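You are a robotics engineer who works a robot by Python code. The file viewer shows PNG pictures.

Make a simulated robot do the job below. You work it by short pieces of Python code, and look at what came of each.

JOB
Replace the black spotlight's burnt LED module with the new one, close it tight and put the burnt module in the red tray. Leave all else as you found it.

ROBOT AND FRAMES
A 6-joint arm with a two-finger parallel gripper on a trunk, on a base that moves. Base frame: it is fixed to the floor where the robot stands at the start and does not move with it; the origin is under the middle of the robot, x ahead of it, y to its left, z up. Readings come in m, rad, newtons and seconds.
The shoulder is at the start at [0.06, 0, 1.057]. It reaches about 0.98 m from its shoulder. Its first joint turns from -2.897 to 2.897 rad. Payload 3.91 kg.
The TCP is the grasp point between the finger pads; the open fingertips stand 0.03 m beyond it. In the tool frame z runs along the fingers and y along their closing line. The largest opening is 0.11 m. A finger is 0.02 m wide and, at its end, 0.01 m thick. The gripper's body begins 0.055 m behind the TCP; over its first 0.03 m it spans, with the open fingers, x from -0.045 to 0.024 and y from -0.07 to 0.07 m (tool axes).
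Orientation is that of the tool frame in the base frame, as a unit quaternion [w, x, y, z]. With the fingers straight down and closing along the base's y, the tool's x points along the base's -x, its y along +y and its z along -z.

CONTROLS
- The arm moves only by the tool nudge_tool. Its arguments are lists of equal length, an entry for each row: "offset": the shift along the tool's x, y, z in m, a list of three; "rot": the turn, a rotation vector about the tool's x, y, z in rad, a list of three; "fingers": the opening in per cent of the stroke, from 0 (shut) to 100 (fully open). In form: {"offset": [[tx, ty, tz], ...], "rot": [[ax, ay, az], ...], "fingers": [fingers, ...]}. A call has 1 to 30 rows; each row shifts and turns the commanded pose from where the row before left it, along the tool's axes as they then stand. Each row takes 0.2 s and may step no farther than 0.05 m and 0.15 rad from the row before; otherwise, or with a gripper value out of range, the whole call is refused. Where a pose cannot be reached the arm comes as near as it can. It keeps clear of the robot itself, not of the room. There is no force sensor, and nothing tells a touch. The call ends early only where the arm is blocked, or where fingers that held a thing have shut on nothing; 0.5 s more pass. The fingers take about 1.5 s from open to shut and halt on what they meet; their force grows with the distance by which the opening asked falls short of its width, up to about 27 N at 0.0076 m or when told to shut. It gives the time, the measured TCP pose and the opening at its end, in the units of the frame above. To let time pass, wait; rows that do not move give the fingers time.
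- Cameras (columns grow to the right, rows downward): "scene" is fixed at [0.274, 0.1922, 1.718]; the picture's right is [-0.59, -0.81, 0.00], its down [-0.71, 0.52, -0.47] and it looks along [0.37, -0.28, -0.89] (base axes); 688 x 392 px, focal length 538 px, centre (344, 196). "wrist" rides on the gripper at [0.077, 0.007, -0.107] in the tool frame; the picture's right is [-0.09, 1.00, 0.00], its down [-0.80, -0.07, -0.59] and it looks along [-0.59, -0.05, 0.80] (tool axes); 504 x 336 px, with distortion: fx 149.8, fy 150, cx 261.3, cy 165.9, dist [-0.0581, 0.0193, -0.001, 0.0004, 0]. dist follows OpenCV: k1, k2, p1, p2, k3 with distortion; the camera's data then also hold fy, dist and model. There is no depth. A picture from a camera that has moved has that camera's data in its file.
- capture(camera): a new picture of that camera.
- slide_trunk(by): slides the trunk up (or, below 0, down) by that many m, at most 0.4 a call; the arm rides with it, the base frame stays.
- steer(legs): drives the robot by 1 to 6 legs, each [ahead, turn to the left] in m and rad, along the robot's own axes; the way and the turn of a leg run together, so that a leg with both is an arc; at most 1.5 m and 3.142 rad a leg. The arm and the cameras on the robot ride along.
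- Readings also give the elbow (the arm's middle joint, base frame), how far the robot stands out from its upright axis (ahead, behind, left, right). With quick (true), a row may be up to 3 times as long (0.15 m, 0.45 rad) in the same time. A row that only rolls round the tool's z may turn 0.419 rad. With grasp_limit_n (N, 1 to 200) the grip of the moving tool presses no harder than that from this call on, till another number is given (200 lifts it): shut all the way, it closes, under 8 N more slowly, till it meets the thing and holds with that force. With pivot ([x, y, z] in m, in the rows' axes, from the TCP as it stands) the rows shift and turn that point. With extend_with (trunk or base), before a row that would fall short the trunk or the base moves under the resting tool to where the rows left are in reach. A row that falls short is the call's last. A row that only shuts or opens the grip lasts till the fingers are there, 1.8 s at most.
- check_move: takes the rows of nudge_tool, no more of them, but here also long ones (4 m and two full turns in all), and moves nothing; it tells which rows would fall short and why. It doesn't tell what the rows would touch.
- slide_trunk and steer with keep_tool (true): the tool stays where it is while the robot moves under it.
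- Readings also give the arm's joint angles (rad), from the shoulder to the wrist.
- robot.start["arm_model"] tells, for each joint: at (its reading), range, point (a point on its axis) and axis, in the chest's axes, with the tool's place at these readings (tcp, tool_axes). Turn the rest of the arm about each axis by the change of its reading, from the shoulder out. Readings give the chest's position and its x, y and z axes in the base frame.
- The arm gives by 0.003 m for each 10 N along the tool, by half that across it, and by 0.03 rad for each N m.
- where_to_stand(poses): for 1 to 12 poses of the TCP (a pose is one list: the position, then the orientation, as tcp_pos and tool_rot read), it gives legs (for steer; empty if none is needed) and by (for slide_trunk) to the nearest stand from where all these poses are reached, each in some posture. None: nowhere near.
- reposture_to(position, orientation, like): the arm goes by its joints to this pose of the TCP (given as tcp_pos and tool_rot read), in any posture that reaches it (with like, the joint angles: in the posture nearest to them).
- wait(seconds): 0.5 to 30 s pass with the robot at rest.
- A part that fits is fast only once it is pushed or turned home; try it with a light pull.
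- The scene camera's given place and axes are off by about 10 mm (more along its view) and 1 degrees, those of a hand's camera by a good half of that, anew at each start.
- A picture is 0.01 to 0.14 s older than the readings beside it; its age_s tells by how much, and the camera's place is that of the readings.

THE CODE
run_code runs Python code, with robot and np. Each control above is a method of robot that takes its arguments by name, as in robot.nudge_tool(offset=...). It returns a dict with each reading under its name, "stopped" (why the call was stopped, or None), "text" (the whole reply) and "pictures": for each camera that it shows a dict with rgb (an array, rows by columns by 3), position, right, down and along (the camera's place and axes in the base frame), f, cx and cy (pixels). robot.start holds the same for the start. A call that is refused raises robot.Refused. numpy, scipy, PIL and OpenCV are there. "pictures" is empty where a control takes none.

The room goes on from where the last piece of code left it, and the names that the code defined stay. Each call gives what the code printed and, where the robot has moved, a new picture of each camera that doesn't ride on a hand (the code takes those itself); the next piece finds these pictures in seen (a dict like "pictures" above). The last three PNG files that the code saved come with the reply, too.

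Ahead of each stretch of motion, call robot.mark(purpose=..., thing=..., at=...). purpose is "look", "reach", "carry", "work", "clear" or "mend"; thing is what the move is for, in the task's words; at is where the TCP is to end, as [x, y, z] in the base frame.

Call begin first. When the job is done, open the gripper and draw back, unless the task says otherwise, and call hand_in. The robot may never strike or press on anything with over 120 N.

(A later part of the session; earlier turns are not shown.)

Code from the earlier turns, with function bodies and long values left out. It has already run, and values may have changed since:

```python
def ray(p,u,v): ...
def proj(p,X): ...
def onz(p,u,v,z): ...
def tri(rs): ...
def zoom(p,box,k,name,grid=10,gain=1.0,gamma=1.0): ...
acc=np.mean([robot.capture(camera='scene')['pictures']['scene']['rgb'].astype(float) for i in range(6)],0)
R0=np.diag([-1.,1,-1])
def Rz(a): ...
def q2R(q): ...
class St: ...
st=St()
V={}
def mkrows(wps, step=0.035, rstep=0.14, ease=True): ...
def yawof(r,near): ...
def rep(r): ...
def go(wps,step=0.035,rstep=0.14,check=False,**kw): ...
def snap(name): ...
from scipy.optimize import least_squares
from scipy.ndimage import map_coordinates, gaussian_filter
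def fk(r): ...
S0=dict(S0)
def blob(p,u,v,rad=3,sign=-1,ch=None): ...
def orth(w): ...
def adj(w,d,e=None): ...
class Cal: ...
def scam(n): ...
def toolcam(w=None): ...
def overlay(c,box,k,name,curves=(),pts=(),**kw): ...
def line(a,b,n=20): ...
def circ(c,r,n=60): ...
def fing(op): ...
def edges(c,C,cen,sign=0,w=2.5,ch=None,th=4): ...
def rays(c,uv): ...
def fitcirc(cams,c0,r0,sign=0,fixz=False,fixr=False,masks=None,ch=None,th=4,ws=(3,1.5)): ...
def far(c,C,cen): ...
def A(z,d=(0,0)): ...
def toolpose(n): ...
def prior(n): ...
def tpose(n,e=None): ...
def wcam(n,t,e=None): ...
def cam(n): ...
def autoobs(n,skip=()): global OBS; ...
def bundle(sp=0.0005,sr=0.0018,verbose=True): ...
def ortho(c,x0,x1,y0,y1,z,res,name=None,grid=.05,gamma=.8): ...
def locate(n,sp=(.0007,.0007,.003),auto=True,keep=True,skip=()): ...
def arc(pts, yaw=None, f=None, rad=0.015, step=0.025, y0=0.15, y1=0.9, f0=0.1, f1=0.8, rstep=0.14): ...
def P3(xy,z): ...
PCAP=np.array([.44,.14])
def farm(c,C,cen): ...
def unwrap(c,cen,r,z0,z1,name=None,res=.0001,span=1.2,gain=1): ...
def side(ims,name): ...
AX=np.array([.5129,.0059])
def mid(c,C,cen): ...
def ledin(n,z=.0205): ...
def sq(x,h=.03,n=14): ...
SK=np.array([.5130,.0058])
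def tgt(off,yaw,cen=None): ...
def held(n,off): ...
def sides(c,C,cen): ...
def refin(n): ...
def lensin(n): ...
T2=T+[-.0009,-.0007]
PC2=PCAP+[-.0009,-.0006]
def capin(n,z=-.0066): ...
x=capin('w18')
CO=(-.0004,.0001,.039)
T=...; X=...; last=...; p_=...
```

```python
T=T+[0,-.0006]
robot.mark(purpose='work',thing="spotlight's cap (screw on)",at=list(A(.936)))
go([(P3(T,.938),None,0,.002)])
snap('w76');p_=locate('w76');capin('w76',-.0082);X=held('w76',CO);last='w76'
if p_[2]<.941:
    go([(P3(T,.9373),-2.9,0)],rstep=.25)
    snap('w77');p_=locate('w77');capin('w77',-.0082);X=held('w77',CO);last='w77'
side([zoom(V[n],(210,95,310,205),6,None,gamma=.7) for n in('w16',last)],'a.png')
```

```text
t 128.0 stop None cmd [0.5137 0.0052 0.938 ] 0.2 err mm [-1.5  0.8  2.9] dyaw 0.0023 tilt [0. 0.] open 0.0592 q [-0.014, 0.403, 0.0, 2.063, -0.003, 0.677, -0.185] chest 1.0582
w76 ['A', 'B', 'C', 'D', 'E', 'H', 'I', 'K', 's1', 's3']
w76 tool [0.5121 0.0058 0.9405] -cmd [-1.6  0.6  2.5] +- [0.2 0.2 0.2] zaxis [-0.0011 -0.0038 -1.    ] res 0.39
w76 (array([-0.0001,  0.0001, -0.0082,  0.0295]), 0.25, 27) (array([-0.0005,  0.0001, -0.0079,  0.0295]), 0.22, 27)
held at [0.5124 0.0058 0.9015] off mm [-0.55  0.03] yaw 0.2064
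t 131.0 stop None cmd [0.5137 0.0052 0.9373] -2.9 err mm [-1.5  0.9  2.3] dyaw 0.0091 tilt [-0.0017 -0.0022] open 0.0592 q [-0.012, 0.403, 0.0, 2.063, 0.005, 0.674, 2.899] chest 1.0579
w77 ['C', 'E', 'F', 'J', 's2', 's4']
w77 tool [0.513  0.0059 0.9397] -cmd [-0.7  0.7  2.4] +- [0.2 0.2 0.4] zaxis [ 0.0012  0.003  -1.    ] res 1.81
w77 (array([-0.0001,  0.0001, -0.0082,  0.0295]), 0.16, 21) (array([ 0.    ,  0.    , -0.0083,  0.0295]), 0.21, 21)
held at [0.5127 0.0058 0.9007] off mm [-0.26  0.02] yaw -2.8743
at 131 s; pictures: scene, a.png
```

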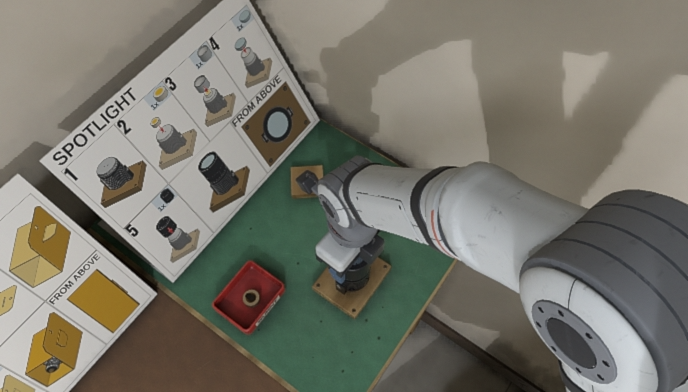

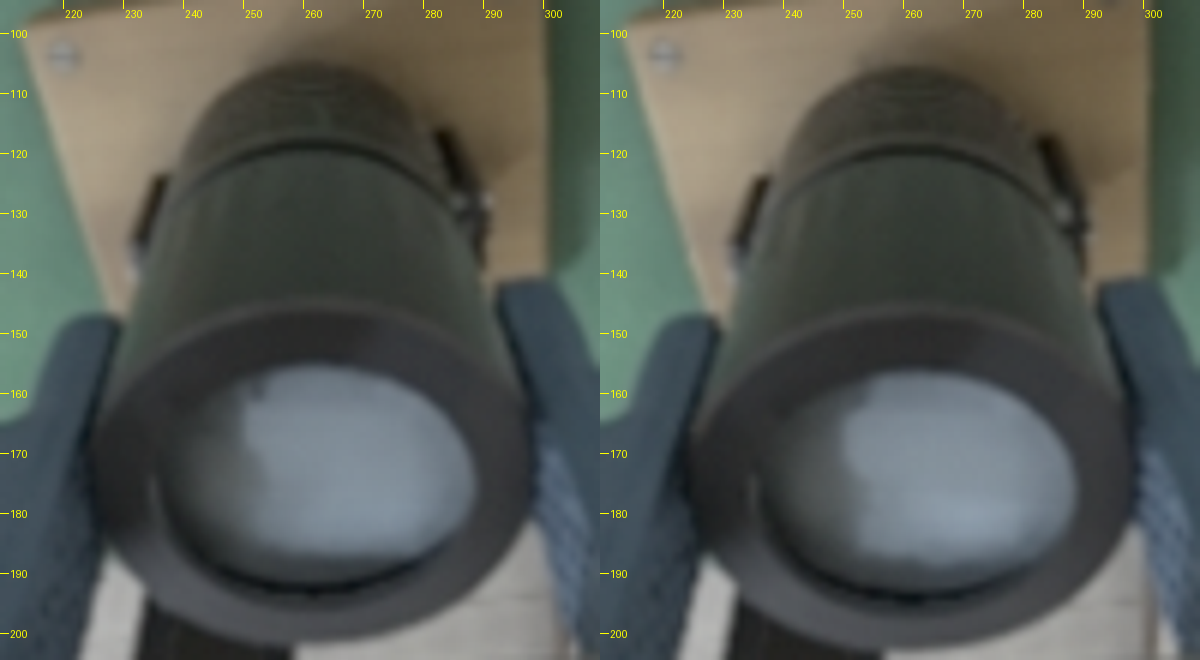

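```python
import io,contextlib
def capz(n):
    with contextlib.redirect_stdout(io.StringIO()): locate(n,skip=('s2','s4') if abs(V[n]['cmd'][1])>2 else ())
    c=cam(n);z=.945
    for w_ in(4,1.5):
        C=circ(A(z),.0295,96);e=edges(c,C,A(z),1,w_,None,2);d=(A(z)-c['position'])[:2];d/=np.linalg.norm(d)
        m=~np.isnan(e[:,0])&((C[:,:2]-AX)@d>.018);D=rays(c,e[m])
        f=lambda y:(np.linalg.norm((c['position']+D*((y[0]-c['position'][2])/D[:,2])[:,None])[:,:2]-AX,axis=1)-.0295)*1000
        z=least_squares(f,[z],loss='soft_l1',f_scale=.1,x_scale=.001).x[0]
    return round(z,4)
print([(n,capz(n)) for n in('w4','w5','w9','w12','w16','w77')])
go([(P3(T,.9385),None,66)])
go([(None,2.9,66)],rstep=.41)
go([(None,None,0)])
snap('w78')
go([(P3(T,.9365),-2.9,0)],rstep=.3)
snap('w79');locate('w79',skip=('s2','s4'))
print(capz('w78'),capz('w79'))
side([zoom(V[n],(210,95,310,205),6,None,gamma=.7) for n in('w12','w79')],'a.png')
```

```text
[('w4', np.float64(0.9428)), ('w5', np.float64(0.9427)), ('w9', np.float64(0.9447)), ('w12', np.float64(0.9465)), ('w16', np.float64(0.9485)), ('w77', np.float64(0.948))]
t 131.7 stop None cmd [0.5137 0.0052 0.9385] -2.9 err mm [-0.9  1.2 -0.7] dyaw 0.0051 tilt [ 0.0002 -0.002 ] open 0.0724 q [-0.012, 0.407, 0.0, 2.065, 0.003, 0.668, 2.904] chest 1.0579
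t 135.2 stop None cmd [0.5137 0.0052 0.9385] 2.9 err mm [-1.3 -0.3 -2.7] dyaw 0.009 tilt [0.0002 0.002 ] open 0.0724 q [-0.014, 0.41, 0.0, 2.065, -0.003, 0.667, -2.892] chest 1.058
t 136.5 stop None cmd [0.5137 0.0052 0.9385] 2.9 err mm [-1.4  0.  -3. ] dyaw 0.009 tilt [0.0002 0.002 ] open 0.059 q [-0.012, 0.41, 0.0, 2.066, -0.002, 0.665, -2.892] chest 1.058
t 141.0 stop None cmd [0.5137 0.0052 0.9365] -2.9 err mm [-1.4 -0.3 -1.3] dyaw 0.0009 tilt [-0.0002  0.002 ] open 0.059 q [-0.014, 0.412, 0.0, 2.068, -0.002, 0.66, 2.913] chest 1.058
w79 ['C', 'E', 'F', 'I', 'J']
w79 tool [0.5132 0.0061 0.9342] -cmd [-0.5  0.9 -2.3] +- [0.2 0.2 0.2] zaxis [ 0.0005 -0.0011 -1.    ] res 0.19
0.9408 0.9459
at 141 s; pictures: scene, a.png
```

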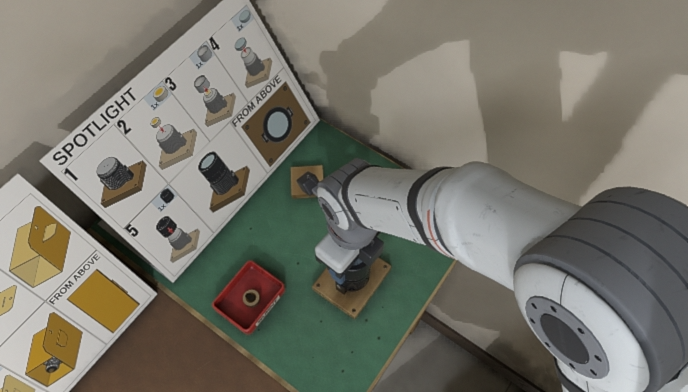

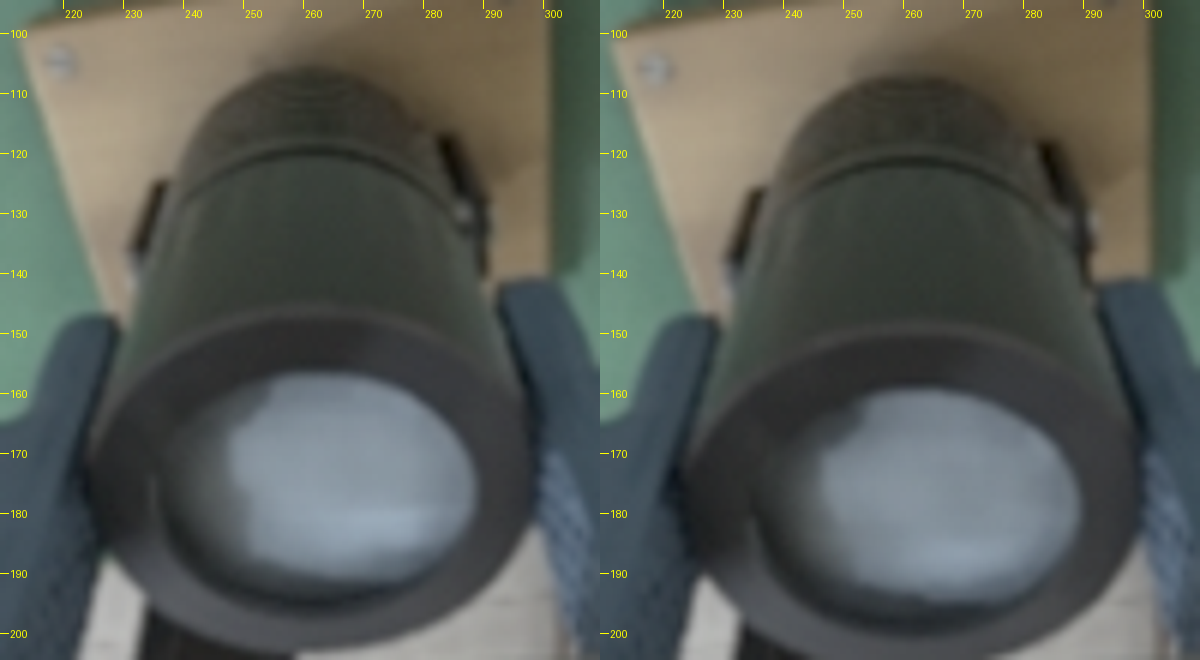

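```python
T=T+[-.0003,0]
go([(P3(T,.9375),None,66)])
go([(P3(T,.9385),2.9,66)],rstep=.41)
go([(None,None,0)])
go([(P3(T,.936),-2.9,0)],rstep=.3)
snap('w80');locate('w80',skip=('s2','s4'));print(capz('w80'))
go([(P3(T,.937),None,66)])
go([(P3(T,.938),2.9,66)],rstep=.41)
go([(None,None,0)])
go([(P3(T,.936),-1.3,0)],rstep=.3)
snap('w81');locate('w81');print(capz('w81'),capz('w6'));held('w81',CO)
side([zoom(V[n],(210,95,310,205),6,None,gamma=.7) for n in('w6','w81')],'a.png')
```

```text
t 141.7 stop None cmd [0.5134 0.0052 0.9375] -2.9 err mm [-0.9 -0.1 -1.8] dyaw -0.0011 tilt [-0.0002  0.002 ] open 0.073 q [-0.012, 0.408, 0.0, 2.068, -0.002, 0.665, 2.913] chest 1.058
t 145.2 stop None cmd [0.5134 0.0052 0.9385] 2.9 err mm [-1.1  0.6 -2.6] dyaw 0.005 tilt [0.0044 0.0035] open 0.073 q [-0.016, 0.408, 0.0, 2.063, -0.005, 0.674, -2.887] chest 1.058
t 146.3 stop None cmd [0.5134 0.0052 0.9385] 2.9 err mm [-1.   0.5 -2.3] dyaw 0.0031 tilt [ 0.002  -0.0002] open 0.0594 q [-0.012, 0.408, 0.0, 2.063, 0.0, 0.672, -2.89] chest 1.058
t 150.8 stop None cmd [0.5134 0.0052 0.936 ] -2.9 err mm [ 0.3  1.6 -0.7] dyaw -0.005 tilt [-0.0022  0.0018] open 0.0594 q [-0.012, 0.412, 0.0, 2.065, 0.0, 0.667, 2.916] chest 1.058
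w80 ['C', 'E', 'F', 'I', 'J']
w80 tool [0.5135 0.0062 0.9358] -cmd [ 0.1  1.  -0.2] +- [0.2 0.2 0.2] zaxis [-0.0004  0.0004 -1.    ] res 0.14
0.9442
t 151.3 stop None cmd [0.5134 0.0052 0.937 ] -2.9 err mm [-1.7  1.1 -2. ] dyaw -0.007 tilt [-0.0002  0.002 ] open 0.0726 q [-0.014, 0.41, 0.0, 2.068, 0.0, 0.665, 2.92] chest 1.0579
t 154.9 stop None cmd [0.5134 0.0052 0.938 ] 2.9 err mm [-0.4  1.   0.4] dyaw 0.003 tilt [-0.0044 -0.0035] open 0.0726 q [-0.012, 0.407, 0.0, 2.066, 0.003, 0.667, -2.894] chest 1.058
t 156.0 stop None cmd [0.5134 0.0052 0.938 ] 2.9 err mm [-0.3  1.2  0.4] dyaw -0.0071 tilt [-0.0005 -0.004 ] open 0.0592 q [-0.01, 0.407, 0.0, 2.066, 0.005, 0.665, -2.889] chest 1.058
t 159.3 stop None cmd [0.5134 0.0052 0.936 ] -1.3 err mm [-1.5  1.1  0.6] dyaw 0.0174 tilt [ 0.0032 -0.0024] open 0.0596 q [-0.012, 0.41, 0.0, 2.065, 0.003, 0.668, 1.292] chest 1.058
w81 ['A', 'B', 'C', 'D', 'F', 'J', 'K', 's1', 's2']
w81 tool [0.5126 0.0064 0.9362] -cmd [-0.8  1.2  0.2] +- [0.2 0.2 0.2] zaxis [-0.0026  0.0019 -1.    ] res 0.39
0.9425 0.9428
held at [0.5127 0.0059 0.897 ] off mm [-0.3   0.13] yaw -1.27
at 159 s; pictures: scene, a.png
```

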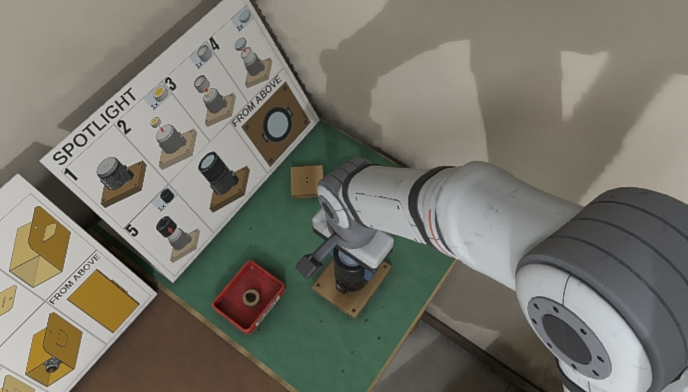

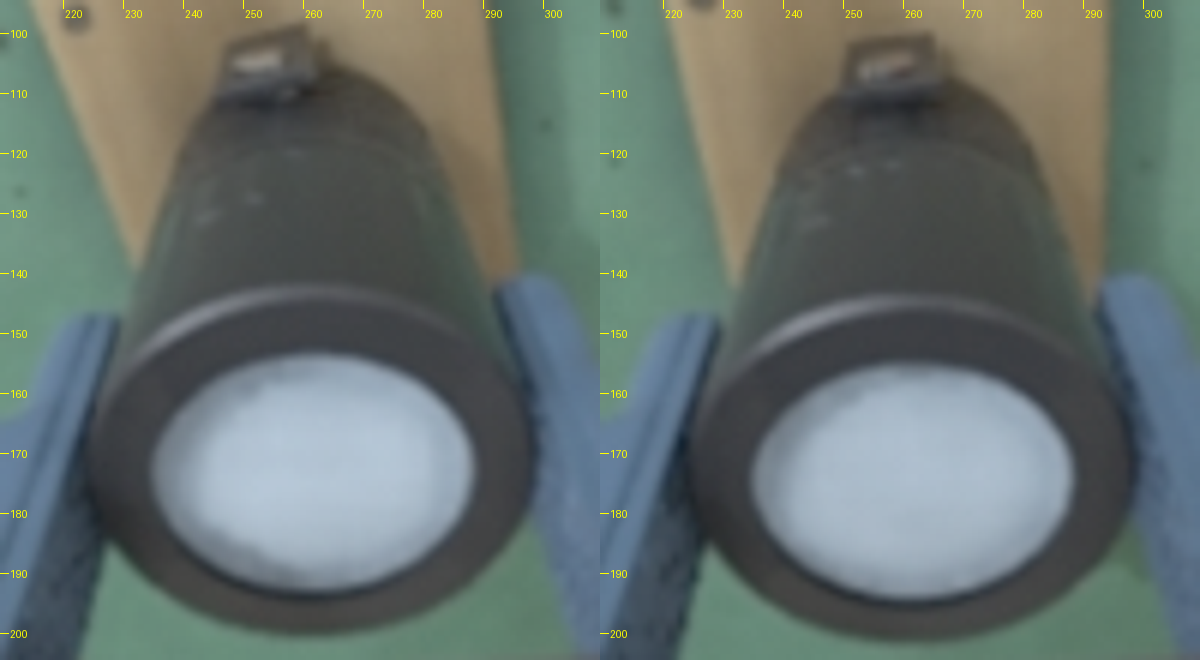

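```python
go([(P3(T,.9359),-1.55,0)],rstep=.1)
snap('w82');locate('w82');print(capz('w82'));held('w82',CO)
side([zoom(V[n],(210,95,310,205),6,None,gamma=.7) for n in('w81','w82')],'a.png')
```

```text
t 160.2 stop None cmd [0.5134 0.0052 0.9359] -1.55 err mm [-1.5  0.7  0.9] dyaw 0.0245 tilt [-0.0013 -0.0043] open 0.0594 q [-0.01, 0.408, 0.0, 2.066, 0.005, 0.667, 1.532] chest 1.058
w82 ['A', 'B', 'C', 'D', 'E', 'F', 'G', 'J', 'K', 's1', 's2']
w82 tool [0.5127 0.0059 0.9363] -cmd [-0.7  0.7  0.4] +- [0.2 0.2 0.2] zaxis [-0.0011  0.0027 -1.    ] res 0.36
0.9423
held at [0.5127 0.0055 0.8971] off mm [-0.34 -0.28] yaw -1.5178
at 160 s; pictures: scene, a.png
```

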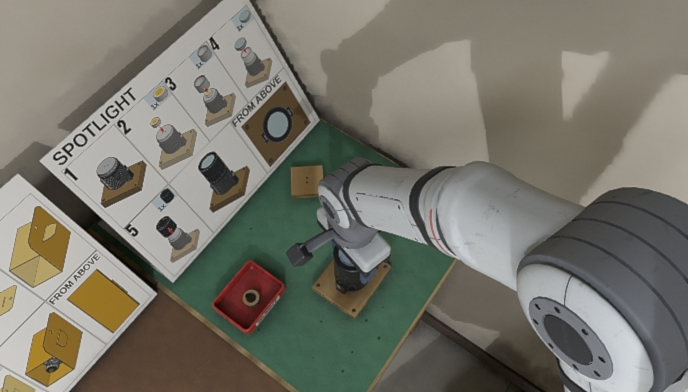

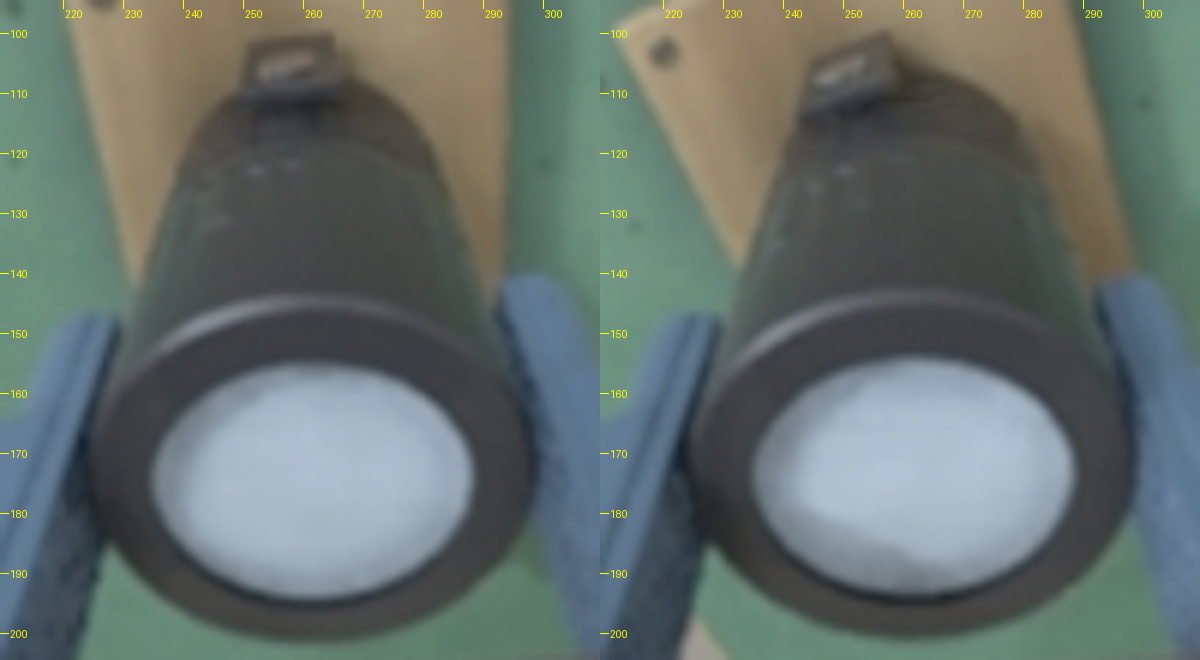

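```python
go([(P3(T,.9359),-2.0,0)],rstep=.12)
snap('w83');locate('w83');print(capz('w83'));held('w83',CO)
side([zoom(V[n],(210,95,310,205),6,None,gamma=.7) for n in('w82','w83')],'a.png')
```

```text
t 161.8 stop None cmd [0.5134 0.0052 0.9359] -2.0 err mm [-1.8  0.8  2. ] dyaw 0.0117 tilt [-0.0006 -0.0028] open 0.0595 q [-0.01, 0.407, 0.0, 2.068, 0.003, 0.665, 1.995] chest 1.058
w83 ['A', 'B', 'C', 'D', 'E', 'F', 'J', 's1', 's2', 's4']
w83 tool [0.5129 0.0059 0.9367] -cmd [-0.5  0.7  0.8] +- [0.2 0.2 0.3] zaxis [-0.      0.0021 -1.    ] res 1.25
0.9424
held at [0.5128 0.0056 0.8977] off mm [-0.19 -0.18] yaw -1.9812
at 162 s; pictures: scene, a.png
```

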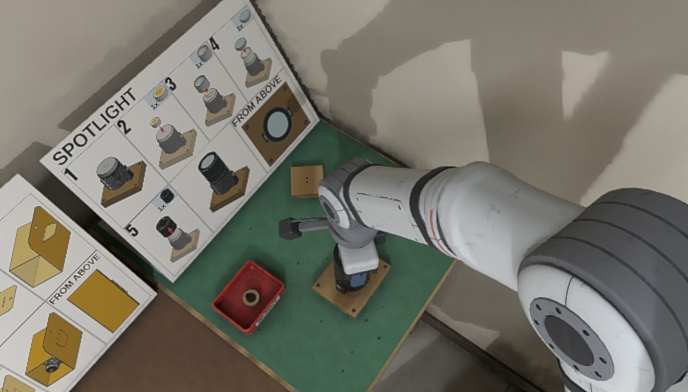

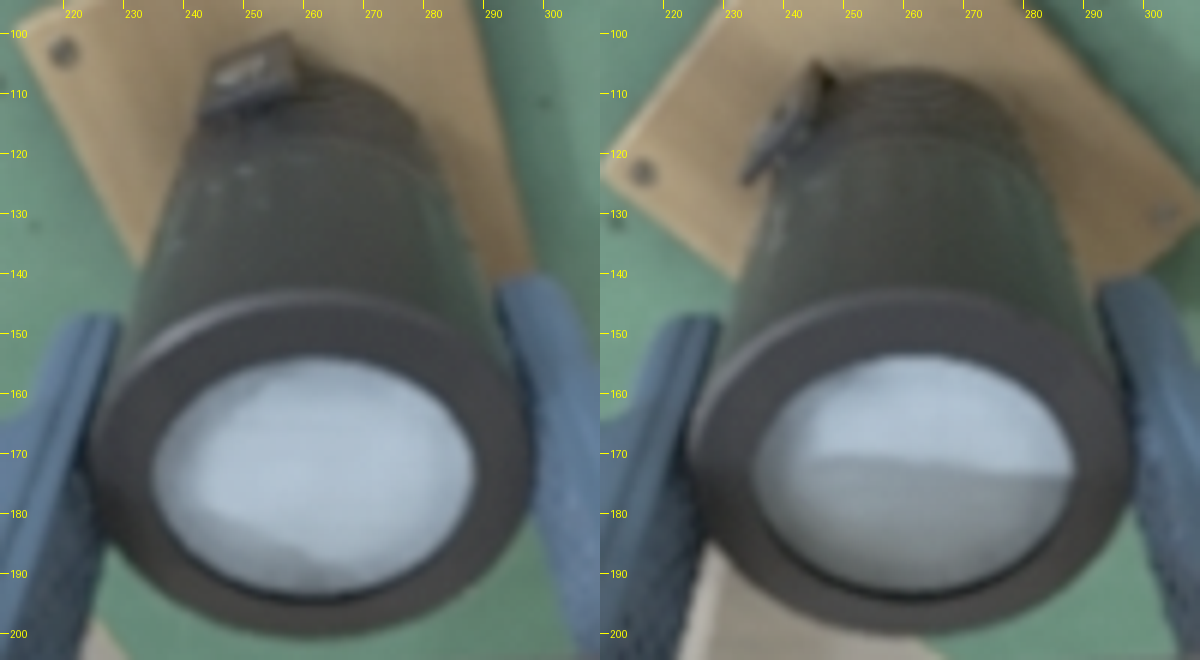

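```python
for n in('w77','w79','w80','w81','w82','w83'):
    capz(n);M=tpose(n)[1]@R0.T;print(n,'lag',round(np.arctan2(M[1,0],M[0,0])-V[n]['cmd'][1],4))
END=[.47,-.075,1.06]
robot.mark(purpose='clear',thing="spotlight's cap",at=END)
go([(None,None,70)])
go(arc([P3(T,1.02),END],f=100,rad=.035,step=.035))
snap('w84');locate('w84')
print('cap now',fitcirc([scam('w84')],A(.9428),.0295,1,masks=far,th=2,fixz=True,fixr=True),'at start',fitcirc([cam('S')],A(.9428),.0295,1,masks=far,th=2,fixz=True,fixr=True))
print('lens now',fitcirc([scam('w84')],A(.9415),.0207,-1,fixz=True),'at start',fitcirc([cam('S')],A(.9415),.0207,-1,fixz=True))
side([zoom(p_,(200,150,400,350),4,None,grid=20) for p_ in(S0,V['w84']['scene'])],'a.png')
zoom(V['w84'],(0,0,504,230),3,'b.png',grid=20)
```

```text
w77 lag 0.0256
w79 lag 0.0078
w80 lag 0.0072
w81 lag 0.0301
w82 lag 0.0321
w83 lag 0.0188
t 162.6 stop None cmd [0.5134 0.0052 0.9359] -2.0 err mm [-1.6  0.   2.5] dyaw -0.0055 tilt [-0.0023 -0.0038] open 0.0774 q [-0.01, 0.407, 0.0, 2.066, 0.003, 0.668, 2.012] chest 1.058
t 164.6 stop None cmd [ 0.47  -0.075  1.06 ] -2.0 err mm [0.2 0.9 1.2] dyaw -0.0055 tilt [-0.0034 -0.0022] open 0.1098 q [0.178, 0.133, 0.0, 2.051, 0.0, 0.953, 1.827] chest 1.058
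w84 ['A', 'B', 'D', 'E', 'J', 'K', 's1', 's3', 's4']
w84 tool [ 0.4703 -0.0738  1.0605] -cmd [0.3 1.2 0.5] +- [0.4 0.4 0.5] zaxis [ 0.0042  0.0016 -1.    ] res 0.29
cap now (array([0.5127, 0.006 , 0.9428, 0.0295]), 0.07, 28) at start (array([0.5127, 0.0059, 0.9428, 0.0295]), 0.09, 28)
lens now (array([0.513 , 0.0057, 0.9415, 0.021 ]), 0.1, 50) at start (array([0.513 , 0.0057, 0.9415, 0.021 ]), 0.1, 50)
at 165 s; pictures: scene, a.png, b.png
```

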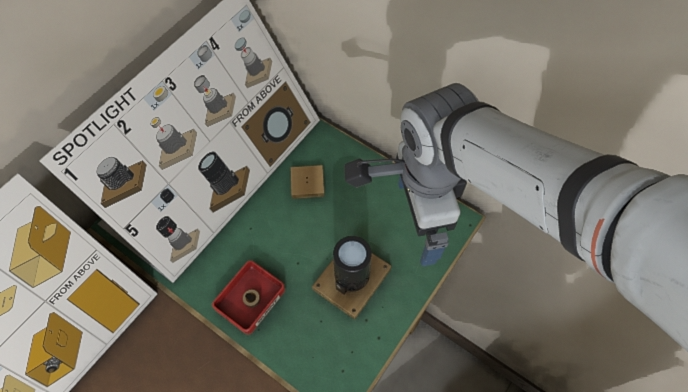

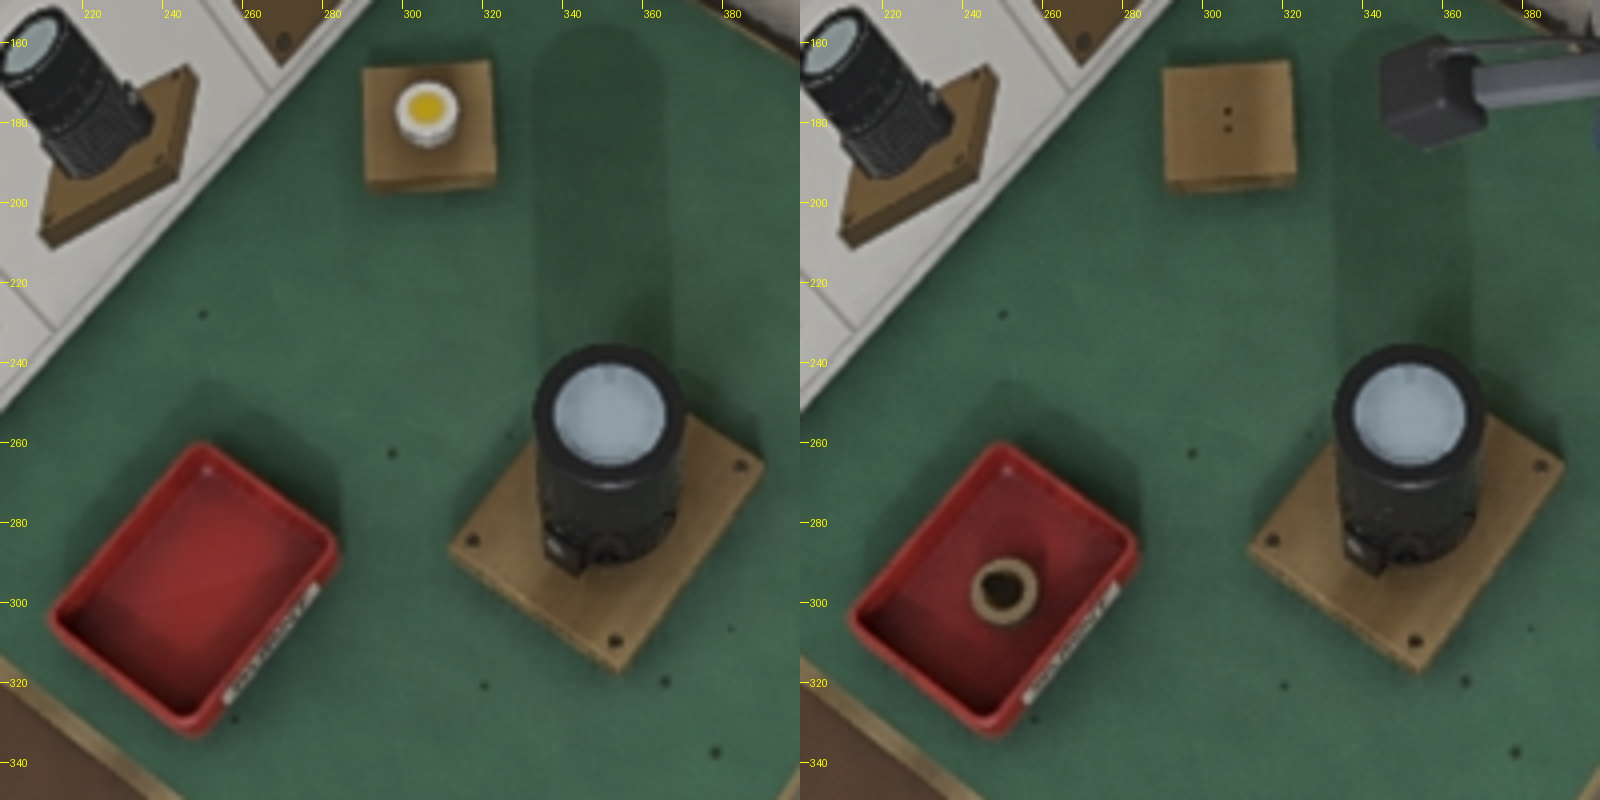

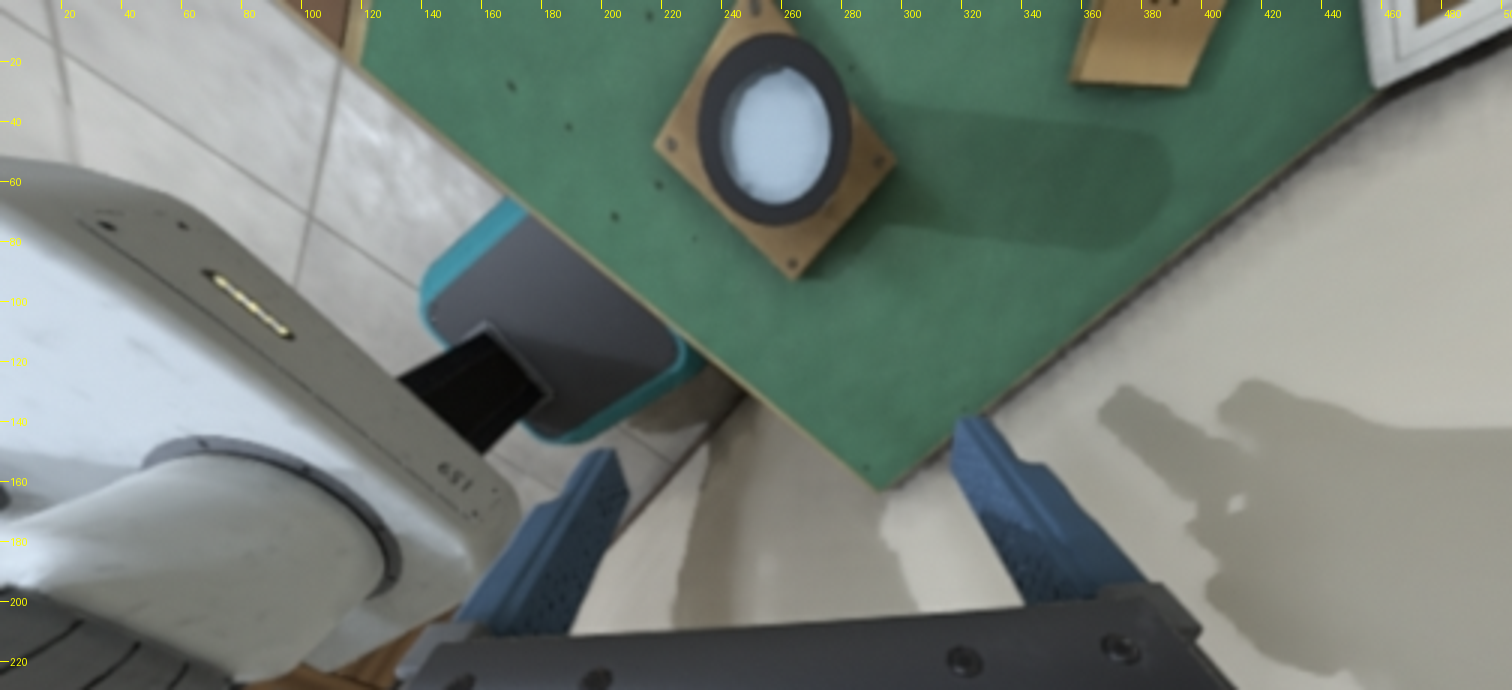

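```python
acc2=np.mean([robot.capture(camera='scene')['pictures']['scene']['rgb'].astype(float) for i in range(8)],0)
def shift(box):
    a=gaussian_filter(acc.mean(2),.7);b=gaussian_filter(acc2.mean(2),.7);gy,gx=np.gradient((a+b)/2);s=np.s_[box[1]:box[3],box[0]:box[2]]
    M=np.c_[gx[s].ravel(),gy[s].ravel(),a[s].ravel(),np.ones(a[s].size)]
    return -np.linalg.lstsq(M,(b-a)[s].ravel(),rcond=None)[0][:2]
print('px per mm of height',np.diff(proj(cam('S'),np.array([A(.942),A(.943)])),axis=0))
for n,b in dict(cap=(331,233,373,275),plate=(310,295,380,322),tray=(210,315,270,338),block=(286,188,327,200),board=(60,60,260,200)).items(): print(n,shift(b))
```

```text
px per mm of height [[ 0.0032 -0.2393]]
cap [ 0.0113 -0.0034]
plate [0.0377 0.0243]
tray [0.0198 0.027 ]
block [-0.0244 -0.2764]
board [-0.0011 -0.0006]
at 165 s; pictures: none, as the robot has not moved
```

Request:
hand_in()

```text
Handed in.
```

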